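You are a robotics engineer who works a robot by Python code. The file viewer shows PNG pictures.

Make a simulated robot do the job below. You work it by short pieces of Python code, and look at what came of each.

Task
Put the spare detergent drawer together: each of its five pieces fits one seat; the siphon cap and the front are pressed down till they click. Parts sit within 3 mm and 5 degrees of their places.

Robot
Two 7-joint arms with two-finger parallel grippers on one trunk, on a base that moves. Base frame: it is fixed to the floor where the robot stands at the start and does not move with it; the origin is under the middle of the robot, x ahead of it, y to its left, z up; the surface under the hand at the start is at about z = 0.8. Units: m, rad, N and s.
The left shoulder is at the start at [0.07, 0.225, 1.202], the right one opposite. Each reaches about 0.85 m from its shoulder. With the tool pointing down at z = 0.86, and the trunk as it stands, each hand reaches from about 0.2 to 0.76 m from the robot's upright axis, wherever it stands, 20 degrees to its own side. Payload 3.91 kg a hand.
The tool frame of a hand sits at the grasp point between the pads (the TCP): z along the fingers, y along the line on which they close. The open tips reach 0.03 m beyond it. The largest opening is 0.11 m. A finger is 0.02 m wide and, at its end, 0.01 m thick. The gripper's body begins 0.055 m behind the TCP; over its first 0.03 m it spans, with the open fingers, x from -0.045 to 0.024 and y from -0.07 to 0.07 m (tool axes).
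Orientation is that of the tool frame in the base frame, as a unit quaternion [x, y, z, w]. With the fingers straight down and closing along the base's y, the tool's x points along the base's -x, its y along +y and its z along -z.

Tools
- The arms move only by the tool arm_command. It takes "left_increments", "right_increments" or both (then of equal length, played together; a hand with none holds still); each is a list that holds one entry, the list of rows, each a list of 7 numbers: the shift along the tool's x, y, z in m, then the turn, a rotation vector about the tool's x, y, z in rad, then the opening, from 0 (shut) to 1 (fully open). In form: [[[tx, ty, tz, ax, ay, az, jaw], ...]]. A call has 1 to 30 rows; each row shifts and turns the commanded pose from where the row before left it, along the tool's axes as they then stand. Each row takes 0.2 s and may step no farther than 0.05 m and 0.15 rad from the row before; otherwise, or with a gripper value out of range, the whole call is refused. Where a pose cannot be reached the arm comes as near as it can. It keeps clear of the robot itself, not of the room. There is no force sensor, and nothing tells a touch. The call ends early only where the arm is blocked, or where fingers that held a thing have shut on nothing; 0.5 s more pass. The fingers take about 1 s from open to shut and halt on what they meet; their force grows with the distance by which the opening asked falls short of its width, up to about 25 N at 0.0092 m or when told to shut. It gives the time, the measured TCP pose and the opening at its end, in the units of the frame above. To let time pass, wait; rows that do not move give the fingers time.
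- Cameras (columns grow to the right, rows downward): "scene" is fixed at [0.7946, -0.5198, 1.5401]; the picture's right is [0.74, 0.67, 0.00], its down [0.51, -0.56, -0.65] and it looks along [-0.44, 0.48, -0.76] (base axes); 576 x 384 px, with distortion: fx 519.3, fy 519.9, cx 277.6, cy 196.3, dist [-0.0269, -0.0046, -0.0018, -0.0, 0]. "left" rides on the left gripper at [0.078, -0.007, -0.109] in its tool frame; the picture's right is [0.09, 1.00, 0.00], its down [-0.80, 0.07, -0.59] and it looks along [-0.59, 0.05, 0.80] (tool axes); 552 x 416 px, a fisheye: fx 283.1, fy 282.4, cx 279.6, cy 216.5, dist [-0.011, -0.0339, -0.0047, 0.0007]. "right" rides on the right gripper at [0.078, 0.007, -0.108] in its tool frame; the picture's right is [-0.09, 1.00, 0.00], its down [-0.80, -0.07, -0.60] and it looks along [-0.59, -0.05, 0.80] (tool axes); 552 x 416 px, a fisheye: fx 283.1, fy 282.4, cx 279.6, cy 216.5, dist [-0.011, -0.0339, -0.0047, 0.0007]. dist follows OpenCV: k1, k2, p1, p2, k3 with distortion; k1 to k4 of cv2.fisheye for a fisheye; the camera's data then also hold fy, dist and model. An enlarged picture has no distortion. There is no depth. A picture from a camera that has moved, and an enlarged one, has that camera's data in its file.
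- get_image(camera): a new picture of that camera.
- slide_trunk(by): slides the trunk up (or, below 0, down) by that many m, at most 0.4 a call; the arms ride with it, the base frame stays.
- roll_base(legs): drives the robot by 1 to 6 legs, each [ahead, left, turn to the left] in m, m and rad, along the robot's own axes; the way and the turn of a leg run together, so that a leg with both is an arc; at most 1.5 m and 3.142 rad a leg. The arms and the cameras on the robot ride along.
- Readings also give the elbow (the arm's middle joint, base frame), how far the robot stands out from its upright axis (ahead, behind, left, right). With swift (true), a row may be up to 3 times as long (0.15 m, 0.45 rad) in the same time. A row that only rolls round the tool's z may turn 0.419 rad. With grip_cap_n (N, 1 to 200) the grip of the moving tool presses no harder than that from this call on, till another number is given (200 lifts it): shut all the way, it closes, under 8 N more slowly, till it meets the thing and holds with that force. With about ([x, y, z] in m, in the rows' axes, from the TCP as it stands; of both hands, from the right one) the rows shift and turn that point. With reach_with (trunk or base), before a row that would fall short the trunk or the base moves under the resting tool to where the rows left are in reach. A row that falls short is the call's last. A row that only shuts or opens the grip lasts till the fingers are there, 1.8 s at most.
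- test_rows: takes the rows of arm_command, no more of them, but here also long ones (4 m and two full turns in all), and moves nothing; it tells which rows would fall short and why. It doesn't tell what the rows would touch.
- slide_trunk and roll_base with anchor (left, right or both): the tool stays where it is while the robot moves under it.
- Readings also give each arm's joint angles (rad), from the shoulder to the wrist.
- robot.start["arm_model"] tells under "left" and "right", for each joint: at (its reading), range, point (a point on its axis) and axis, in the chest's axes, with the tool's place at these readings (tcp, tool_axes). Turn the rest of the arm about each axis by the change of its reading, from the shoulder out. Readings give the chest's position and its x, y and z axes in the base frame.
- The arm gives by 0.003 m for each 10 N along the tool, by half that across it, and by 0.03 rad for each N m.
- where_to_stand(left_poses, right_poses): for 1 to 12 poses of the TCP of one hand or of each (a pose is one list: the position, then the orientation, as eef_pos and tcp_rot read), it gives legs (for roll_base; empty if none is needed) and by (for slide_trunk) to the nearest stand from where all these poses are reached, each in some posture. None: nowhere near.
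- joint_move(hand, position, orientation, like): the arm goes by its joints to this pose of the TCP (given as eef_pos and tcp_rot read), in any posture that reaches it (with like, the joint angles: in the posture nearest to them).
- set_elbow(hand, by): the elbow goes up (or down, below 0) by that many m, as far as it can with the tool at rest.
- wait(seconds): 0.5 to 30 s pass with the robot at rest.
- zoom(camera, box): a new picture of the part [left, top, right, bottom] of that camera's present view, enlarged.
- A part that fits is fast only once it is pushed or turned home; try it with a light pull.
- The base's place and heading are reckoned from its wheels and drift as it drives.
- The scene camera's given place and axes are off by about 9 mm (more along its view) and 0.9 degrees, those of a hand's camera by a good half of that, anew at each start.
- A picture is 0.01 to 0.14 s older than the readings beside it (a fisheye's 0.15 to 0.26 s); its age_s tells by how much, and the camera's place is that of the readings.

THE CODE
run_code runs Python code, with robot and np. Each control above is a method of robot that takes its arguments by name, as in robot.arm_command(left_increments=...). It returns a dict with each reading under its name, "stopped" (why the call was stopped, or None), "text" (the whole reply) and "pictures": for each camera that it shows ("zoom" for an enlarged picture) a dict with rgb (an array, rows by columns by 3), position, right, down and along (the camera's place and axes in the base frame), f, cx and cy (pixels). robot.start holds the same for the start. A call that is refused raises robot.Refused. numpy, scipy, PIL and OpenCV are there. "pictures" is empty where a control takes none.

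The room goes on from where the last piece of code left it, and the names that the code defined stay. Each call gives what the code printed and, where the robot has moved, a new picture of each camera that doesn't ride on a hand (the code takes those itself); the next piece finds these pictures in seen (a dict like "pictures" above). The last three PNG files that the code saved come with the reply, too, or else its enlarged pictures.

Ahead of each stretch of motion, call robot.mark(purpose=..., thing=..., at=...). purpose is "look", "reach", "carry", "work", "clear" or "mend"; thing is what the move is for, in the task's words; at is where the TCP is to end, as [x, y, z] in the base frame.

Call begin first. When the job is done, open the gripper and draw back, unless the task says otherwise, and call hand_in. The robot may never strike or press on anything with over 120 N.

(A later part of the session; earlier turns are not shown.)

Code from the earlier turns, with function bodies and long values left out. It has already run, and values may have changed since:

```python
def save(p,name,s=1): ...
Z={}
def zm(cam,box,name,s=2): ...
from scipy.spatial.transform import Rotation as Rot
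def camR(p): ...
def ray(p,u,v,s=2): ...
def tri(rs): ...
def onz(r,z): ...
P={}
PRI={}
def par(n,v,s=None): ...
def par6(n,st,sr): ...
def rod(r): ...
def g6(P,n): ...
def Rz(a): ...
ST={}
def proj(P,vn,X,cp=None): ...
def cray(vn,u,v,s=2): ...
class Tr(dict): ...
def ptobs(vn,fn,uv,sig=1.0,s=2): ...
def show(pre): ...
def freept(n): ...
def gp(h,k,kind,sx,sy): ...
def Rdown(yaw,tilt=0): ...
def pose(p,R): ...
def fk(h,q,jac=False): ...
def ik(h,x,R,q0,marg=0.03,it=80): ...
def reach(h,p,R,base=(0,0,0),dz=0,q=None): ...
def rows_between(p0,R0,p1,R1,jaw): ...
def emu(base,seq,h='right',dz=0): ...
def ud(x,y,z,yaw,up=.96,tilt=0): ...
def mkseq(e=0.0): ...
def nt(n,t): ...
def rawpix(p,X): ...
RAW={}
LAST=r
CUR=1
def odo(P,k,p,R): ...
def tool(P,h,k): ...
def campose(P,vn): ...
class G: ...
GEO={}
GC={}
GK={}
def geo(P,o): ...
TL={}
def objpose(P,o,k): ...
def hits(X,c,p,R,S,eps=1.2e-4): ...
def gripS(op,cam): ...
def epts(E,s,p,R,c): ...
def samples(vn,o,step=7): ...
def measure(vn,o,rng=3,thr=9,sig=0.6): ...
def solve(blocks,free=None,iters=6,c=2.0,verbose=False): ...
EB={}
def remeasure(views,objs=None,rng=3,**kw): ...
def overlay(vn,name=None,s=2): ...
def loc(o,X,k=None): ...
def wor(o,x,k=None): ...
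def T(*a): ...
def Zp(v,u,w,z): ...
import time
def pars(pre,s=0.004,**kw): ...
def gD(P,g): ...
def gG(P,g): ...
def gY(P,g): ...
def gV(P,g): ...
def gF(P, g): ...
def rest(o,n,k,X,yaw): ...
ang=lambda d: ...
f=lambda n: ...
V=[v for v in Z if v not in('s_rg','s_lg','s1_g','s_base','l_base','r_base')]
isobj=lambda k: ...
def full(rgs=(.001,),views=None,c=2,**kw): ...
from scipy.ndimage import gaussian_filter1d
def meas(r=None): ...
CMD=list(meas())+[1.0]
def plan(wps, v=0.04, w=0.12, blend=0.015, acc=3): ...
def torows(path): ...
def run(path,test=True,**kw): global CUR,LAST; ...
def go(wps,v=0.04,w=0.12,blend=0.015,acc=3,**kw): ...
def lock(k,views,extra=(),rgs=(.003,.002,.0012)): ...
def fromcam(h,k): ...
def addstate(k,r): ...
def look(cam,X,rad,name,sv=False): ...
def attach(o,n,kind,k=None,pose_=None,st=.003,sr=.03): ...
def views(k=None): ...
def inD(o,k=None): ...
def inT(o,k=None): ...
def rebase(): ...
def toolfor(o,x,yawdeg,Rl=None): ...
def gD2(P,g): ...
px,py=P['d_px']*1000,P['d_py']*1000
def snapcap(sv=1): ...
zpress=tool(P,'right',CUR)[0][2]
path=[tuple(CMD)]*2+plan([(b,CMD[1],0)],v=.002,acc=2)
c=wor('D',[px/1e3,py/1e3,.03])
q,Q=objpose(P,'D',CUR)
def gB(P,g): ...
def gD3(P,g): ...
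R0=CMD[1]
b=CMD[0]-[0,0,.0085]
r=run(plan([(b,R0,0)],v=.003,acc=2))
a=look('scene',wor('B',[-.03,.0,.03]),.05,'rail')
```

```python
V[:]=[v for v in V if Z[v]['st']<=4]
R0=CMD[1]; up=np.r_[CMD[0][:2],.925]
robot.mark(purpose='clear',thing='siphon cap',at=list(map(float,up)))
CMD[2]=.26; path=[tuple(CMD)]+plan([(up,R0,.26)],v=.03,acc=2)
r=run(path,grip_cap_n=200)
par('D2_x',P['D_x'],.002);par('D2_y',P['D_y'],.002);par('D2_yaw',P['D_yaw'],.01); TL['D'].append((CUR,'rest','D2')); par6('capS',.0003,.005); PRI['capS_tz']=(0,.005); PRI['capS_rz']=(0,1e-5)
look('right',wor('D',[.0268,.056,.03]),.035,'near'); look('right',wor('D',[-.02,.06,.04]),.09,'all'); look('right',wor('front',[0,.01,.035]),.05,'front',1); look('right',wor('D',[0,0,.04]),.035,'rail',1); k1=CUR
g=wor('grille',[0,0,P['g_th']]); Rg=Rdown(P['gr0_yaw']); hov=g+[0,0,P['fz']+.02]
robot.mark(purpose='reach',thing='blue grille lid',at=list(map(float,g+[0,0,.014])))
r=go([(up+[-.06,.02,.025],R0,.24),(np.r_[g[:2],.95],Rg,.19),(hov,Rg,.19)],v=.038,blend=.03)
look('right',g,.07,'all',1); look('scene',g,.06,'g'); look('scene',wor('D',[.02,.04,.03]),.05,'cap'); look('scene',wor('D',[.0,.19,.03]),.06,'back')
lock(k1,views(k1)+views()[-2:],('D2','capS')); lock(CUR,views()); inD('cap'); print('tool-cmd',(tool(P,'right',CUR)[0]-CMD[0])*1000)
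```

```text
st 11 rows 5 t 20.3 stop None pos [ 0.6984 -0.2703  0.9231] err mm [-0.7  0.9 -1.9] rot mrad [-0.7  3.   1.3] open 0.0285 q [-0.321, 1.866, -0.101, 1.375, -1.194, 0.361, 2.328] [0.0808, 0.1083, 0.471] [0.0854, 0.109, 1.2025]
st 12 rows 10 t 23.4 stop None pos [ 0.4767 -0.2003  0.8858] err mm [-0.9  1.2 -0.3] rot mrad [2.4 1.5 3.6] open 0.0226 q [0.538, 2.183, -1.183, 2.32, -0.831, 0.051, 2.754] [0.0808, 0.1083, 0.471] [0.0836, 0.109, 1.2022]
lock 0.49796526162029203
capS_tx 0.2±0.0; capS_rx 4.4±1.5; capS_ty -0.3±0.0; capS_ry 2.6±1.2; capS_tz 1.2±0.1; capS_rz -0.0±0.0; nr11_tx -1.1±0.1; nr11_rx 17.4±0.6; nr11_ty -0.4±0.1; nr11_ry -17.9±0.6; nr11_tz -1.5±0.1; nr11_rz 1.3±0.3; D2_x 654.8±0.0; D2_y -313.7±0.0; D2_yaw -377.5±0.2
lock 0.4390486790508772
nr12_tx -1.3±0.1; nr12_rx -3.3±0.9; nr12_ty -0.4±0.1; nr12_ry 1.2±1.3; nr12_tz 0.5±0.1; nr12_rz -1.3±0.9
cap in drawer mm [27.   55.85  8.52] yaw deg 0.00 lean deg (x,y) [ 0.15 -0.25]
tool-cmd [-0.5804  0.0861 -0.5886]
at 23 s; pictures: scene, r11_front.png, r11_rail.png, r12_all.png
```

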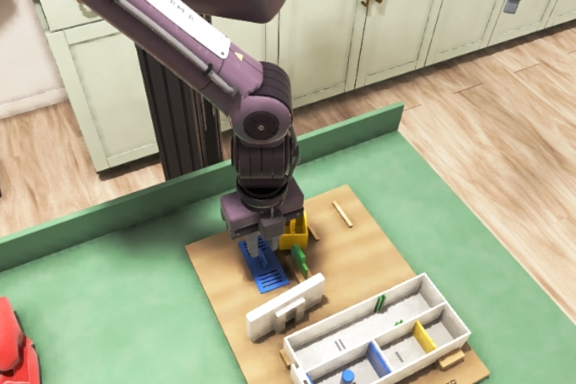

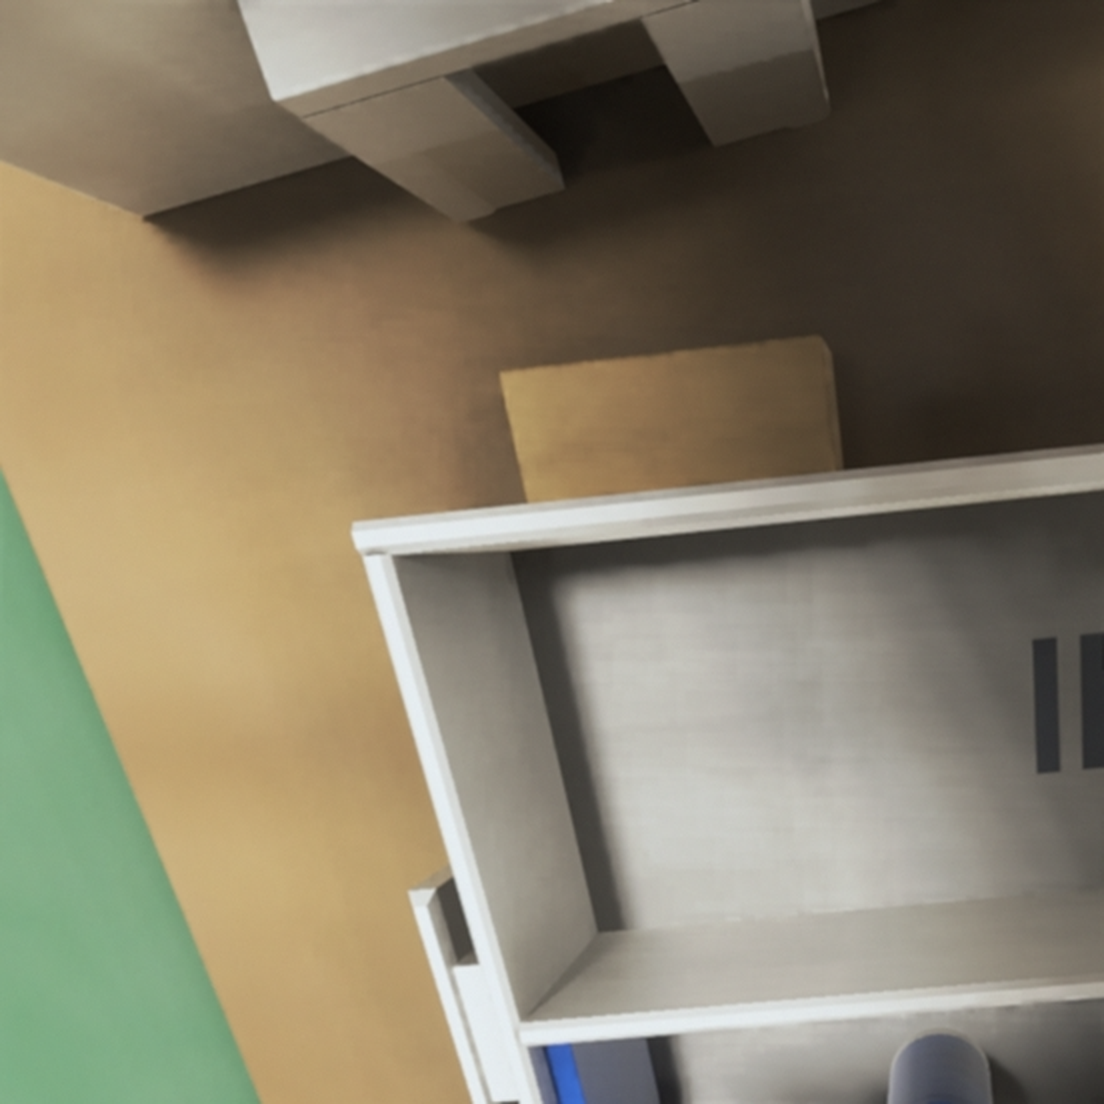

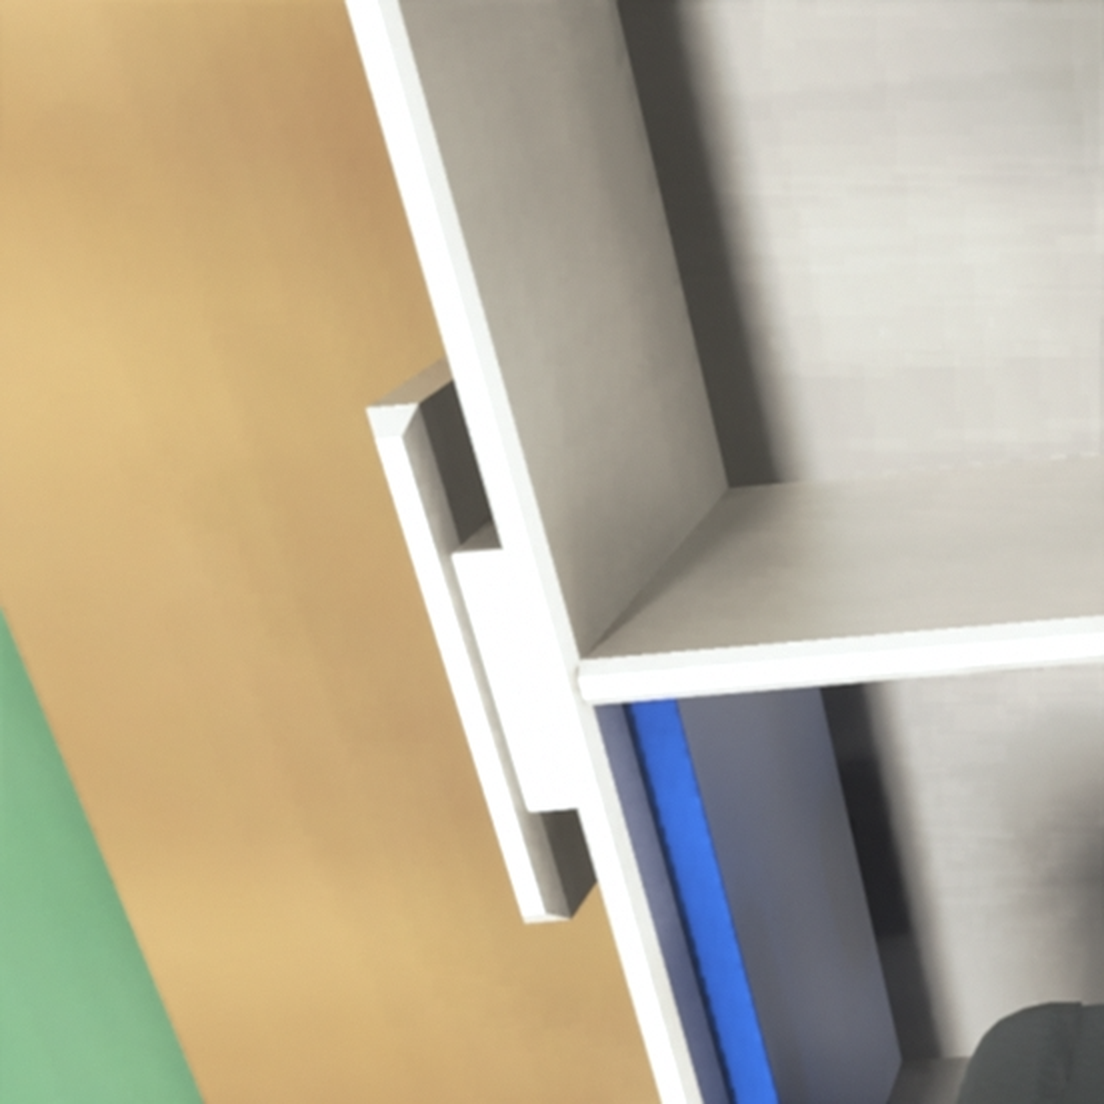

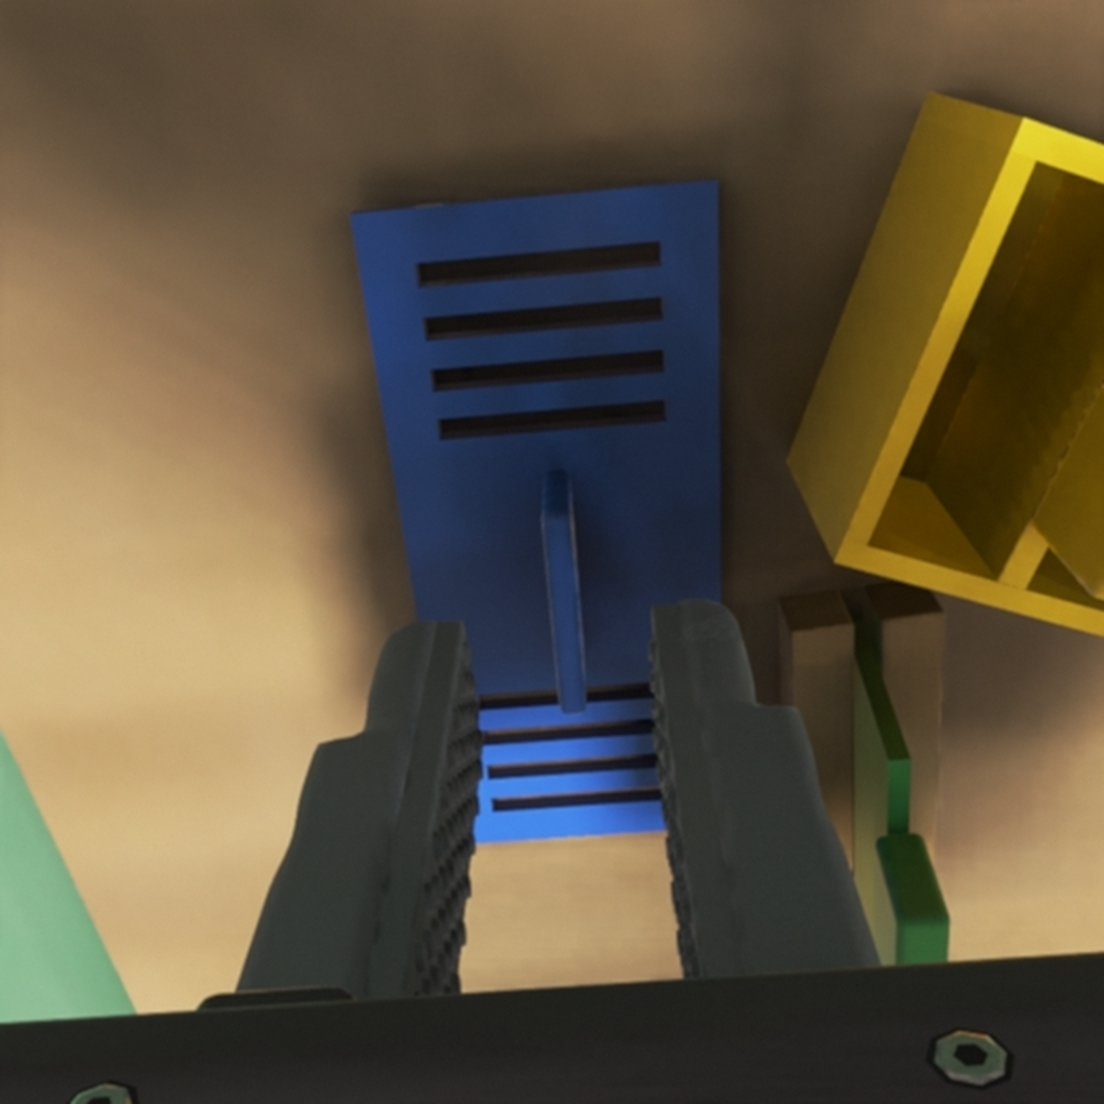

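```python
for v in['r11_all','s12_cap','r11_near']: overlay(v)
```

```text
at 23 s; pictures: ov_r11_all.png, ov_s12_cap.png, ov_r11_near.png
```

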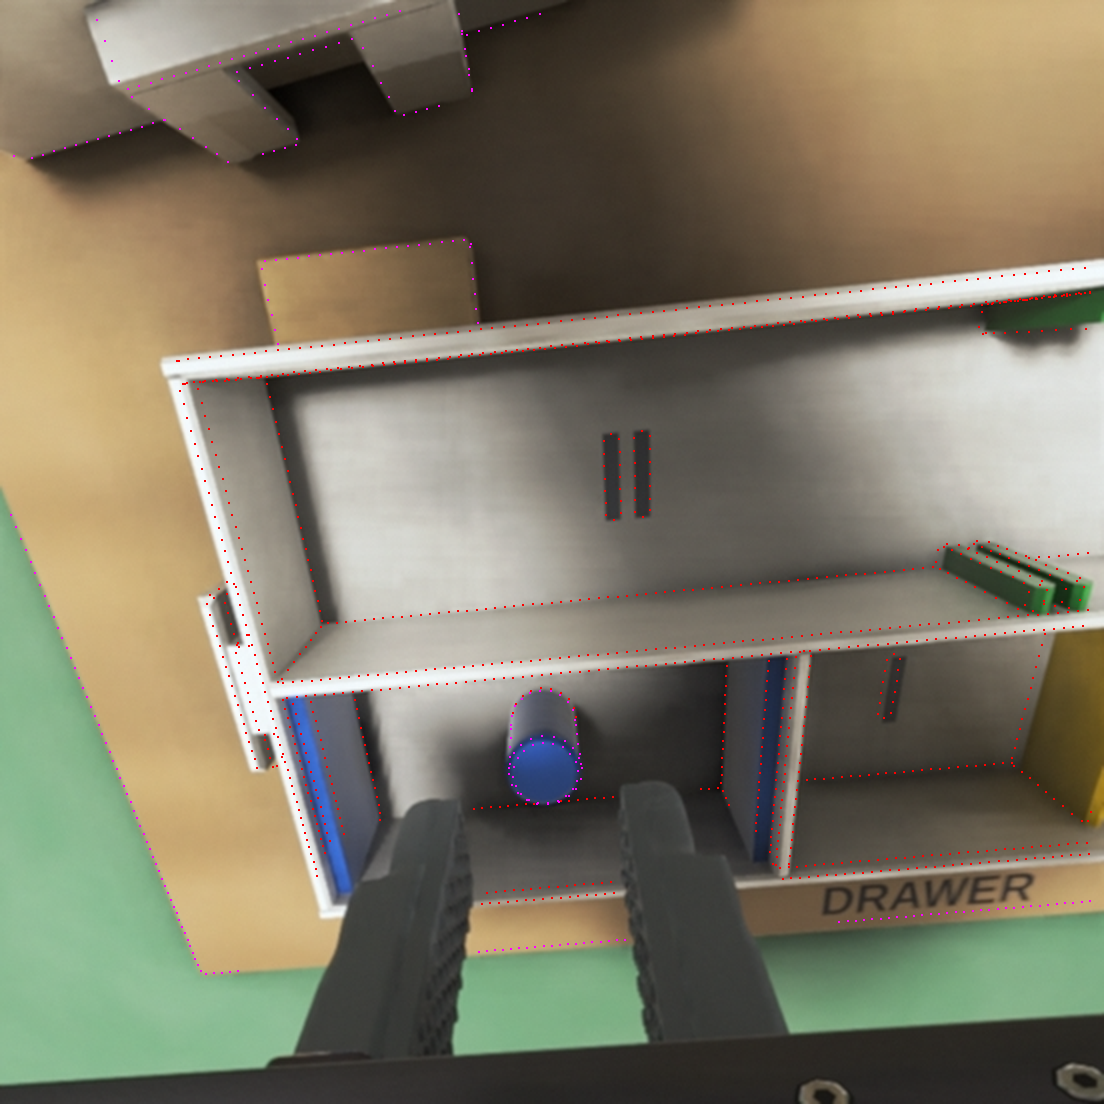

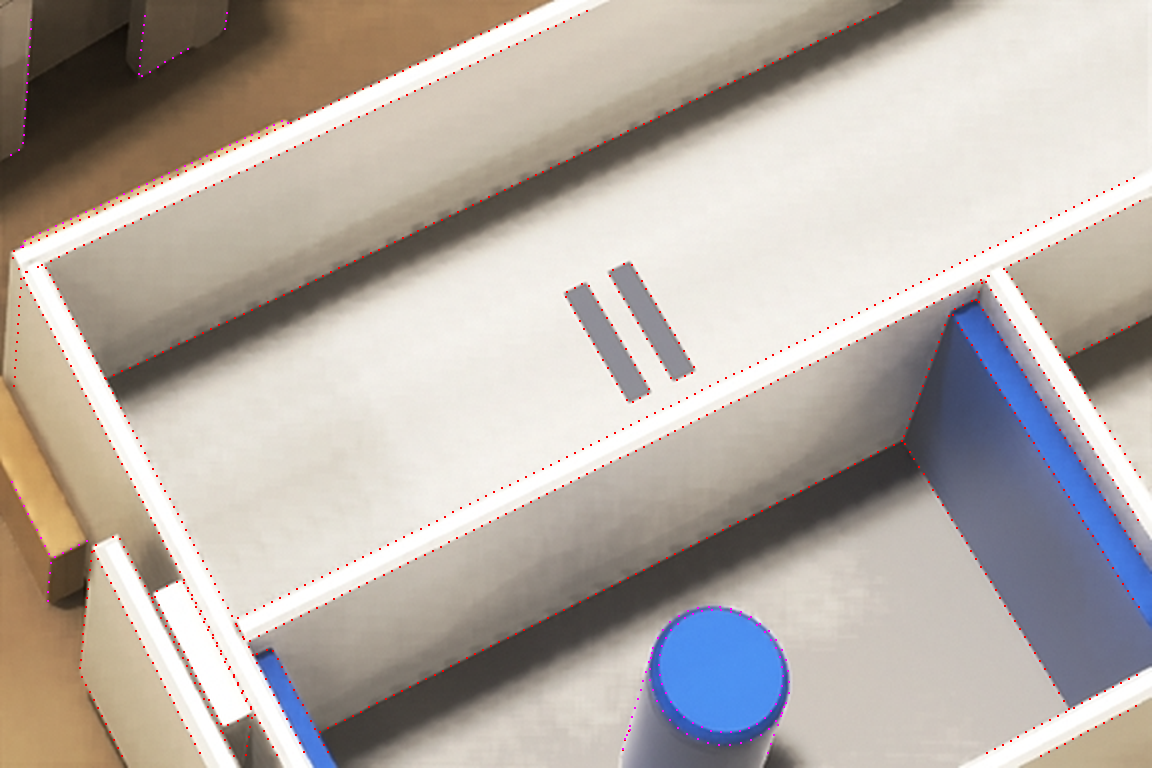

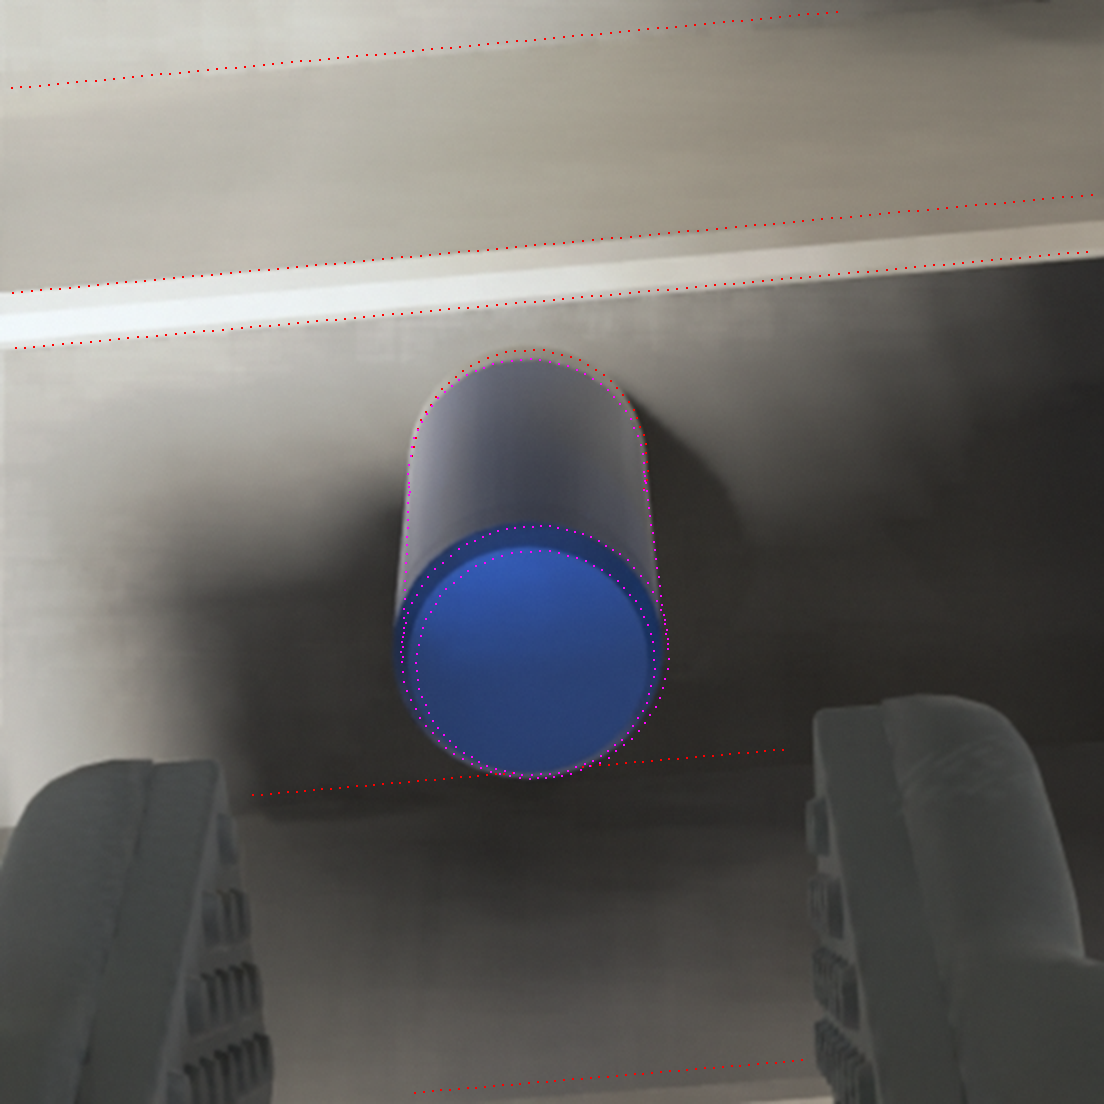

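```python
def score(views_):
    return sum(np.sum(np.abs(b(P)/b.w)<0.6) for (v,o),b in EB.items() if v in views_)
def relock(k,vs,starts):
    best=None; pre='nr%d_'%k
    for s in starts:
        for a,x in zip('xyz',s): P[pre+'t'+a]=x; P[pre+'r'+a]=0; PRI[pre+'t'+a]=(x,.003)
        for rg,fr in((.003,'t'),(.002,'t'),(.0012,''),(.001,'')):
            remeasure(vs,rng=rg); solve([b for (v,o),b in EB.items() if v in vs],free=lambda n:n.startswith(pre+fr),c=3)
        sc=score(vs); d={n:P[n] for n in P if n.startswith(pre)}
        if best is None or sc>best[0]: best=(sc,d)
    P.update(best[1]); remeasure(vs,rng=.001); print(vs,best[0]); show(pre)
for v in views(11): relock(11,[v],[(0,0,z) for z in(0,-.003,-.006,-.009)])
print([(v,Z[v]['age_s'],Z[v]['position']) for v in views(11)])
```

```text
['r11_near'] 91
nr11_tx 0.5±0.1; nr11_rx 1.9±1.0; nr11_ty 1.0±0.1; nr11_ry -2.7±0.7; nr11_tz -3.8±0.1; nr11_rz 0.9±1.1
['r11_all'] 585
nr11_tx 0.8±0.1; nr11_rx 1.6±0.7; nr11_ty 1.3±0.1; nr11_ry -1.8±0.6; nr11_tz -3.8±0.1; nr11_rz -0.1±0.2
['r11_front'] 398
nr11_tx 0.8±0.0; nr11_rx 0.9±0.7; nr11_ty 1.5±0.1; nr11_ry -1.4±0.5; nr11_tz -3.9±0.1; nr11_rz 0.9±0.3
['r11_rail'] 357
nr11_tx 0.7±0.1; nr11_rx 1.3±0.5; nr11_ty 1.5±0.1; nr11_ry -1.9±0.8; nr11_tz -3.6±0.1; nr11_rz -0.1±0.5
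[('r11_near', 0.223, array([ 0.6278, -0.2373,  1.0317])), ('r11_all', 0.223, array([ 0.6278, -0.2373,  1.0317])), ('r11_front', 0.223, array([ 0.6278, -0.2373,  1.0317])), ('r11_rail', 0.223, array([ 0.6278, -0.2373,  1.0317]))]
at 23 s; pictures: none, as the robot has not moved
```

```python
for a in 'xyz': PRI['nr11_t'+a]=(0,.005)
def addstate(k,r):
    if SETTLE: time.sleep(0.35)
    RAW[('right',k)]=robot.get_image(camera='right')['pictures']['right']
    ST[k]={'right':(*fromcam('right',k),r['right_opening'])}; par6('nr%d'%k,.0006,.002)
SETTLE=True
CUR+=1; addstate(CUR,LAST); print(ST[CUR]['right'][0]-ST[12]['right'][0])
g=wor('grille',[0,0,P['g_th']]); look('right',g,.07,'all'); look('right',wor('div',[-.02,.01,.04]),.05,'div'); lock(CUR,views())
pars('d_',.0001,kt=3.0,kc=2.0);pars('d_',.002,ky=186.3,kh=41); pars('F_',.0005,sh=51)
for a in 'xyz': PRI['capS_t'+a]=(0,.003)
print(full((.001,.001,.0008))); inD('cap'); show(('nr12','nr13','d_k','d_dh','D2','D_','g_','F_s','c_','zb')); print('tool-cmd',(tool(P,'right',CUR)[0]-CMD[0])*1000); inT('grille')
for v in['r11_near','r13_all','s12_back']: overlay(v)
```

```text
[0. 0. 0.]
lock 0.45416353001504356
nr13_tx -1.4±0.1; nr13_rx -2.9±0.6; nr13_ty -0.4±0.0; nr13_ry 0.4±0.9; nr13_tz 0.6±0.1; nr13_rz -2.4±0.7
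0.3545874860485094
cap in drawer mm [26.92 56.03  7.33] yaw deg 0.00 lean deg (x,y) [-0.18  0.15]
zb 811.5±0.5; D_x 655.7±0.4; D_y -313.6±0.3; D_yaw -376.4±1.2; d_ky 186.1±0.2; d_kt 2.8±0.1; d_kh 40.6±0.1; d_kc 2.0±0.1; c_h 33.0±0.1; c_r 8.5±0.0; c_c 1.0±0.0; c_cz 1.5±0.0; g_l 52.2±0.1; g_w 24.8±0.0; g_h 4.1±0.0; g_tl 16.0±0.1; g_tw 2.0±0.0; g_th 24.2±0.1; g_r 1.3±0.2; F_sw 9.5±0.0; F_sh 49.5±0.1; F_sb 1.9±0.1; d_dh 7.3±0.1; D2_x 655.3±0.4; D2_y -313.4±0.3; D2_yaw -377.2±1.2; nr12_tx -0.7±0.3; nr12_rx -2.1±1.0; nr12_ty -0.3±0.3; nr12_ry 1.1±1.2; nr12_tz 0.4±0.3; nr12_rz -0.5±1.0; nr13_tx -0.8±0.3; nr13_rx -2.0±0.9; nr13_ty -0.3±0.3; nr13_ry 0.8±1.0; nr13_tz 0.4±0.3; nr13_rz -1.2±0.9
tool-cmd [-0.0976  0.167  -0.7143]
grille in tool mm [-0.76  0.14 74.11] yaw deg -179.87 lean deg (x,y) [0.12 0.01]
at 23 s; pictures: ov_r11_near.png, ov_r13_all.png, ov_s12_back.png
```

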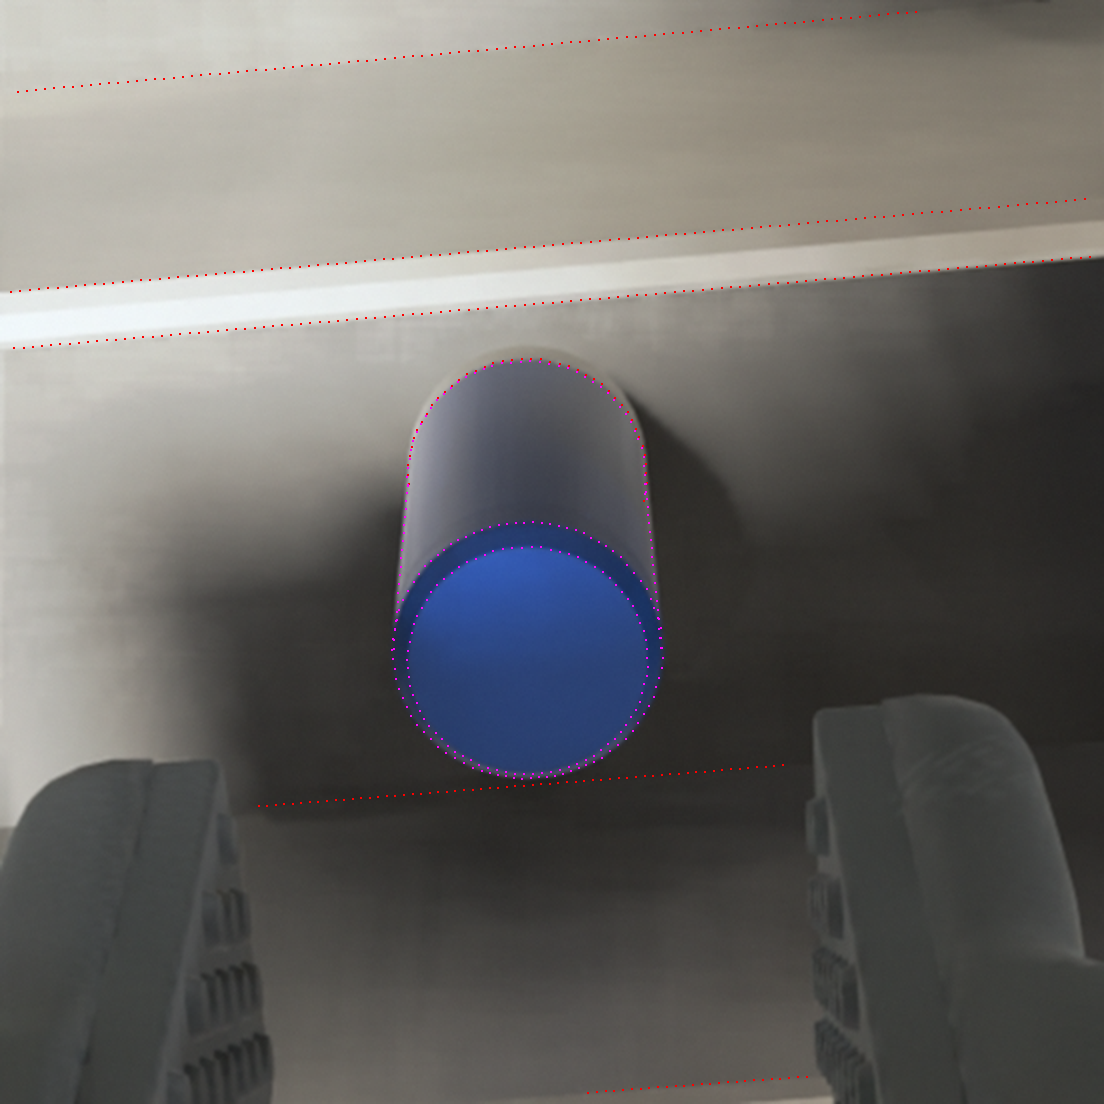

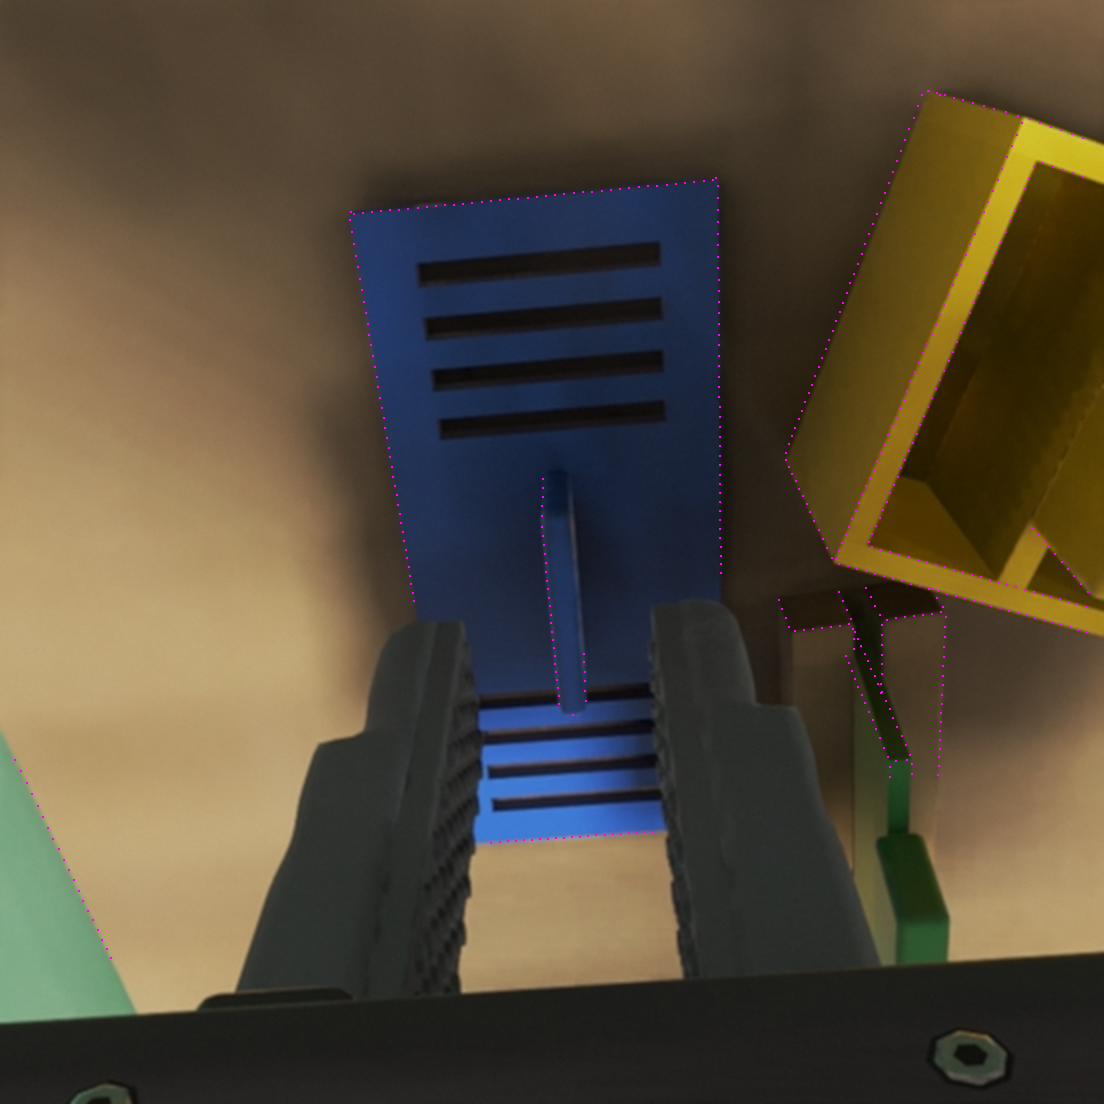

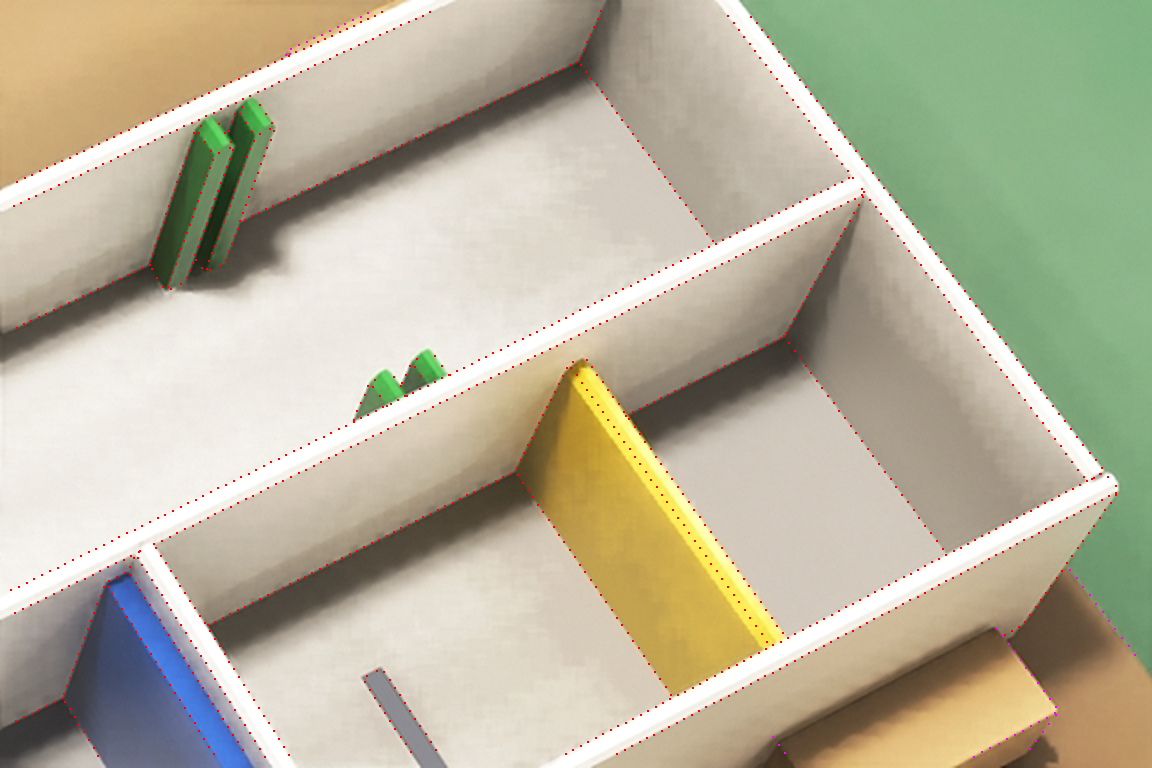

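```python
rebase(); tgt=wor('grille',[0,0,.0383]); Rg=objpose(P,'grille',CUR)[1]@np.diag([-1.,1,-1])
robot.mark(purpose='reach',thing='blue grille lid',at=list(map(float,tgt)))
r=run(plan([(tgt,Rg,.19)],v=.018,acc=2)+[(tgt,Rg,0.)])
def gG2(P,g):
    gG(P,g)
    for s in(1,-1):
        for i in range(4): x=P['g_s0']+i*P['g_sp']; g.rect(s*x,s*(x+P['g_sw']),-P['g_sl'],P['g_sl'],P['g_h'])
pts=[loc('grille',onz(cray('r13_all',*u),P['zb']+P['g_h']),13)*1000 for u in[(416,264),(418,288),(440,420),(441,439),(665,420),(661,241)]]; print(np.round(pts,1))
pars('g_',.001,s0=-pts[3][0],sp=(pts[3][0]-pts[1][0])/3,sw=pts[3][0]-pts[2][0],sl=(pts[4][1]-pts[3][1])/2); GEO['grille']=gG2; GK.pop('grille'); GC.clear()
def held(o,vs=None,st=.001,sr=.01,extra=(),rgs=(.0025,.0018,.0012,.0008)):
    n='%sH%d'%(o,CUR); attach(o,n,'held',st=st,sr=sr)
    lock(CUR,vs or views(),(n,)+tuple(extra),rgs=rgs); inD(o); inT(o); print('tool-cmd',(tool(P,'right',CUR)[0]-CMD[0])*1000)
g=wor('grille',[-.015,0,.004]); look('right',g,.05,'near'); look('right',g+[0,.02,0],.08,'all'); look('scene',g+[.02,-.01,0],.06,'g')
held('grille'); inD('grille',13); overlay(views()[0]); overlay(views()[2])
```

```text
st 14 rows 5 t 25.3 stop None pos [ 0.4778 -0.2008  0.847 ] err mm [-0.4  0.6 -2.6] rot mrad [-3.4  1.3 -4.9] open 0.0028 q [0.497, 2.08, -1.244, 2.26, -0.771, -0.037, 2.742] [0.0808, 0.1083, 0.471] [0.0838, 0.1089, 1.2022]
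[[-45.4 -16.7   4.3]
 [-42.4 -16.9   4.3]
 [-24.4 -16.4   4.3]
 [-21.6 -16.6   4.3]
 [-21.6  16.8   4.3]
 [-45.5  17.    4.3]]
lock 0.4224273842382707
nr14_tx -0.9±0.0; nr14_rx 0.1±0.6; nr14_ty -0.4±0.0; nr14_ry 1.2±1.0; nr14_tz 0.6±0.1; nr14_rz -1.3±0.6; grilleH14_tx 0.5±0.1; grilleH14_rx 6.5±2.3; grilleH14_ty 0.5±0.0; grilleH14_ry 4.7±3.2; grilleH14_tz -0.7±0.1; grilleH14_rz -2.2±0.8
grille in drawer mm [-206.13   38.67   -0.07] yaw deg -3.60 lean deg (x,y) [ 0.31 -0.37]
grille in tool mm [ 0.13  0.09 37.08] yaw deg 179.81 lean deg (x,y) [-0.24 -0.49]
tool-cmd [-0.1417 -0.2778 -1.2942]
grille in drawer mm [-205.91   38.97    0.  ] yaw deg -3.40 lean deg (x,y) [-0. -0.]
at 25 s; pictures: scene, ov_r14_near.png, ov_s14_g.png
```

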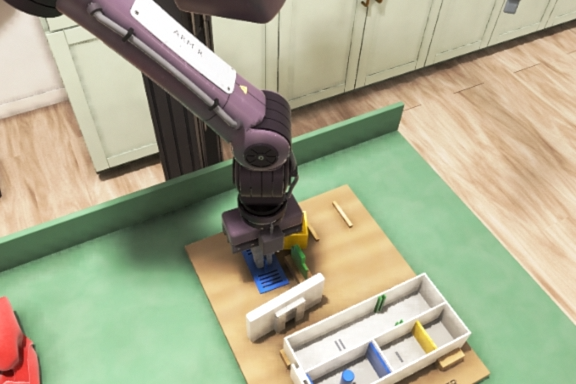

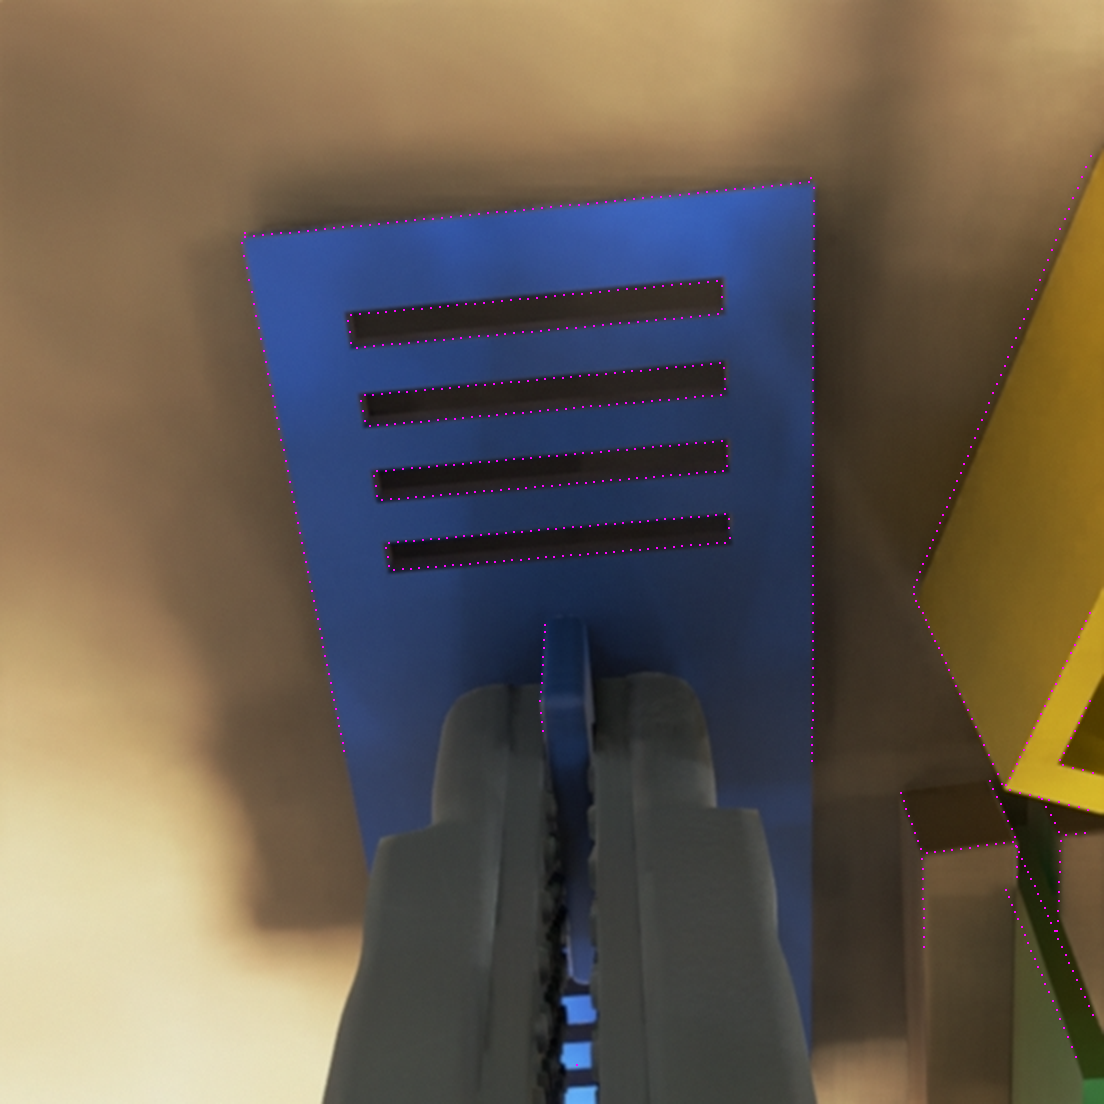

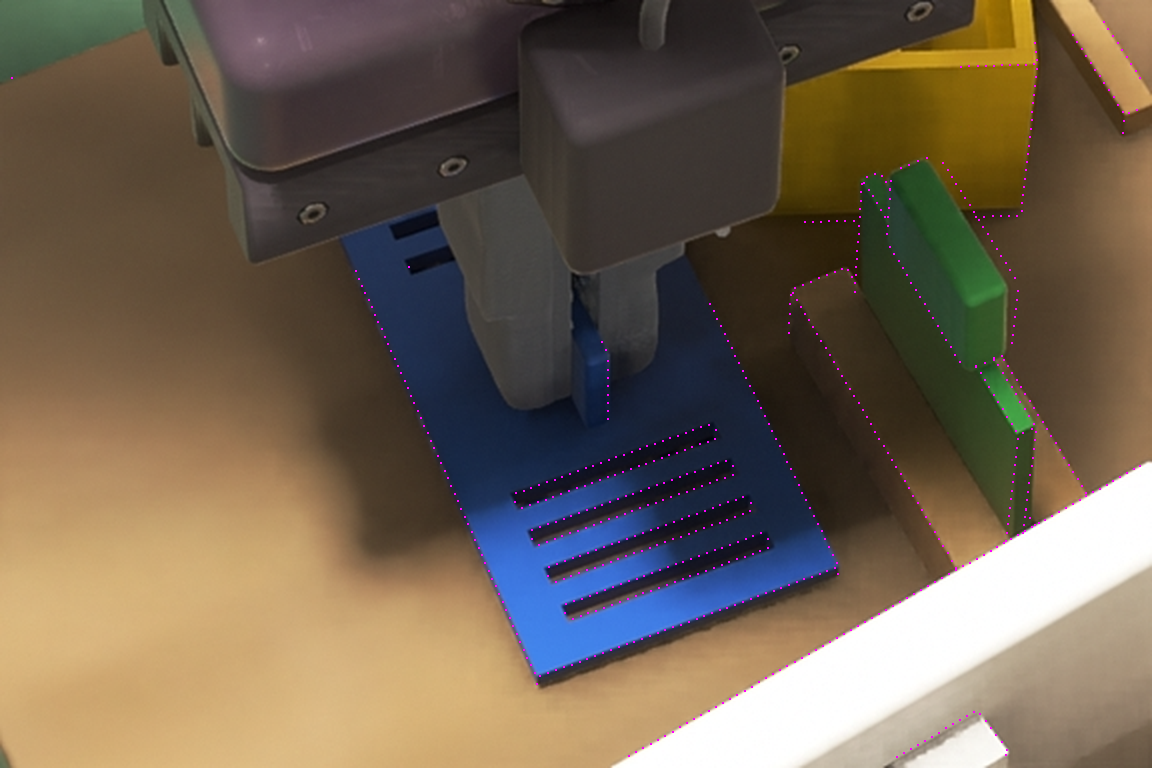

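```python
rebase(); sx=(P['d_m']+P['d_W']-P['d_t'])/2*1000; sy=(P['d_t']+P['d_cy'])/2*1000; print(sx,sy)
p1,R1=toolfor('grille',[sx,sy,56.5],90); ph,_=toolfor('grille',[sx,sy,95],90)
robot.mark(purpose='carry',thing='blue grille lid',at=list(map(float,p1)))
r=go([(np.r_[CMD[0][:2],ph[2]+.004],CMD[1],0),(ph,R1,0),(p1,R1,0)],v=.032,w=.14,blend=.025,acc=4)
def snapgr(extra=()):
    c=wor('D',[sx/1e3,sy/1e3,.05]); look('right',wor('D',[sx/1e3,.03,.05]),.045,'near'); look('right',wor('D',[0,.04,.04]),.085,'all'); look('scene',c,.06,'g'); held('grille',extra=extra)
if r:
    snapgr()
    for v in views(): overlay(v)
```

```text
26.75138939221547 55.83276453733527
Traceback (most recent call last):
  File "code39", line 4, in <module>
    r=go([(np.r_[CMD[0][:2],ph[2]+.004],CMD[1],0),(ph,R1,0),(p1,R1,0)],v=.032,w=.14,blend=.025,acc=4)
  File "code19", line 40, in go
    def go(wps,v=0.04,w=0.12,blend=0.015,acc=3,**kw): return run(plan(wps,v,w,blend,acc),**kw)
                                                             ~~~^^^^^^^^^^^^^^^^^^^^^^^^^^^^^^
  File "code19", line 36, in run
    r=robot.arm_command(right_increments=[rows],**kw); LAST=r; CMD[:]=path[-1]; CUR+=1; addstate(CUR,r); p,R=meas(); HIST[CUR]=(r,list(CMD))
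Refused: row 6 steps farther than a row can; nothing moved
at 25 s; pictures: scene
```

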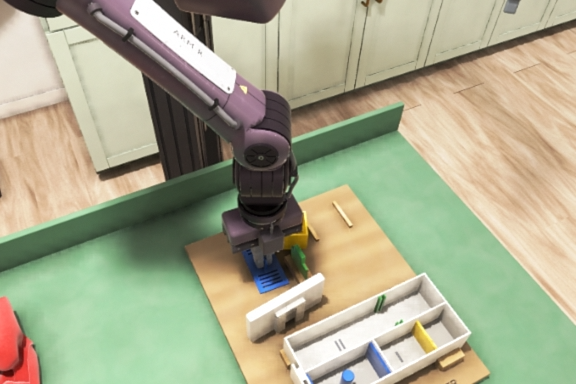

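```python
pl=plan([(np.r_[CMD[0][:2],ph[2]+.004],CMD[1],0),(ph,R1,0),(p1,R1,0)],v=.032,w=.14,blend=.025,acc=4)
for x,q in zip(torows(pl),pl): print(np.array(x),np.linalg.norm(x[:3]).round(4),np.linalg.norm(x[3:6]).round(4),q[0])
```

```text
[ 0.    -0.    -0.008  0.    -0.     0.     0.   ] 0.008 0.0 [ 0.478  -0.2017  0.8563]
[ 0.    -0.    -0.016  0.     0.     0.     0.   ] 0.016 0.0 [ 0.478  -0.2017  0.8722]
[ 0.     -0.     -0.0239  0.      0.      0.      0.    ] 0.0239 0.0 [ 0.478  -0.2017  0.8962]
[-0.0002  0.     -0.0316  0.      0.      0.      0.    ] 0.0316 0.0 [ 0.4782 -0.2017  0.9278]
[-0.0082  0.0011 -0.0185  0.0001 -0.0003 -0.0426  0.    ] 0.0203 0.0426 [ 0.4861 -0.2042  0.9463]
[-0.0192  0.0019 -0.0007  0.0002 -0.0012 -0.1522  0.    ] 0.0193 0.1522 [ 0.5046 -0.21    0.947 ]
[-0.0199 -0.0011  0.0003  0.0002 -0.0011 -0.1398  0.    ] 0.0199 0.1398 [ 0.5236 -0.216   0.9467]
[-0.0196 -0.0039  0.0004  0.0002 -0.0011 -0.1398  0.    ] 0.0199 0.1398 [ 0.5426 -0.222   0.9463]
[-0.0188 -0.0066  0.0004  0.0002 -0.0011 -0.1398  0.    ] 0.0199 0.1398 [ 0.5616 -0.2279  0.946 ]
[-0.0177 -0.0091  0.0004  0.0002 -0.0011 -0.1398  0.    ] 0.0199 0.1398 [ 0.5807 -0.2339  0.9456]
[-0.0163 -0.0115  0.0004  0.0002 -0.0011 -0.1398  0.    ] 0.0199 0.1398 [ 0.5997 -0.2399  0.9453]
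[-0.0145 -0.0137  0.0005  0.0002 -0.0011 -0.1398  0.    ] 0.0199 0.1398 [ 0.6187 -0.2458  0.9449]
[-0.0125 -0.0155  0.0005  0.0002 -0.0011 -0.1398  0.    ] 0.0199 0.1398 [ 0.6377 -0.2518  0.9446]
[-0.0102 -0.0171  0.0005  0.0002 -0.0011 -0.1398  0.    ] 0.0199 0.1398 [ 0.6567 -0.2578  0.9443]
[-0.0077 -0.0184  0.0005  0.0002 -0.0011 -0.1398  0.    ] 0.0199 0.1398 [ 0.6758 -0.2638  0.9439]
[-0.0048 -0.0183  0.0021  0.0003 -0.0015 -0.181   0.    ] 0.019 0.181 [ 0.6938 -0.2694  0.942 ]
[-0.0004 -0.0063  0.0138  0.      0.      0.      0.    ] 0.0152 0.0 [ 0.7    -0.2713  0.9282]
[ 0.     -0.0003  0.0153  0.      0.      0.      0.    ] 0.0153 0.0 [ 0.7004 -0.2715  0.9129]
[0.    0.    0.008 0.    0.    0.    0.   ] 0.008 0.0 [ 0.7004 -0.2714  0.905 ]
at 25 s; pictures: none, as the robot has not moved
```

```python
def plan(wps,v=0.04,w=0.12,blend=0.015,acc=3):
    W=[tuple(CMD)]+list(wps); R0=CMD[1]; A=np.array([np.r_[p,Rot.from_matrix(R@R0.T).as_rotvec(),j] for p,R,j in W]); X=[]
    for a,b in zip(A[:-1],A[1:]):
        n=int(np.ceil(max(np.linalg.norm((b-a)[:3]),np.linalg.norm((b-a)[3:6])*v/w,5e-4)/2.5e-4)); X+=list(a+(b-a)*(np.arange(n)/n)[:,None])
    X=np.array(X+[A[-1]]); m=len(X)-1
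    if len(W)>2 and blend: X=gaussian_filter1d(np.r_[2*X[0]-X[m:0:-1],X,2*X[-1]-X[-2::-1]],min(blend/2/2.5e-4,m/5),axis=0)[m:2*m+1]
    n=1
    while True:
        sp=np.minimum(np.minimum(np.arange(1,n+1),np.arange(n,0,-1))/acc,1)
        if sp.sum()*v>=m*2.5e-4: break
        n+=1
    s=np.cumsum(sp)/sp.sum()*m; Xs=np.stack([np.interp(s,np.arange(m+1),X[:,a]) for a in range(7)],1); Xs[-1]=A[-1]
    return [(x[:3],rod(x[3:6])@R0,float(np.clip(round(x[6],5),0,1))) for x in Xs]
r=go([(np.r_[CMD[0][:2],ph[2]+.004],CMD[1],0),(ph,R1,0),(p1,R1,0)],v=.028,w=.145,blend=.025,acc=3)
def snapgr(extra=()):
    c=wor('D',[sx/1e3,sy/1e3,.05]); look('right',wor('D',[sx/1e3,.03,.05]),.045,'near'); look('right',wor('D',[0,.04,.04]),.085,'all'); look('scene',c,.06,'g'); held('grille',extra=extra)
if r:
    snapgr()
    for v in views(): overlay(v)
```

```text
st 15 rows 19 t 30.1 stop None pos [ 0.7003 -0.2701  0.9063] err mm [-0.1  1.3  1.3] rot mrad [-1.1  1.5  3.4] open 0.0028 q [-0.421, 2.049, -0.293, 1.442, -0.848, 0.515, 0.962] [0.0808, 0.1083, 0.471] [0.0852, 0.1093, 1.2009]
lock 0.4613771812977487
nr15_tx 1.7±0.0; nr15_rx 0.1±0.4; nr15_ty -1.0±0.0; nr15_ry 2.1±0.5; nr15_tz 0.2±0.0; nr15_rz 0.7±0.2; grilleH15_tx -0.5±0.1; grilleH15_rx 2.1±3.5; grilleH15_ty 0.3±0.1; grilleH15_ry -11.6±5.8; grilleH15_tz 1.8±0.2; grilleH15_rz 2.5±1.5
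grille in drawer mm [27.98 57.37 59.23] yaw deg 90.21 lean deg (x,y) [ 0.27 -0.63]
grille in tool mm [ 0.58  0.36 35.28] yaw deg 179.68 lean deg (x,y) [ 0.42 -0.61]
tool-cmd [2.2307 1.276  0.938 ]
at 30 s; pictures: scene, ov_r15_near.png, ov_r15_all.png, ov_s15_g.png
```

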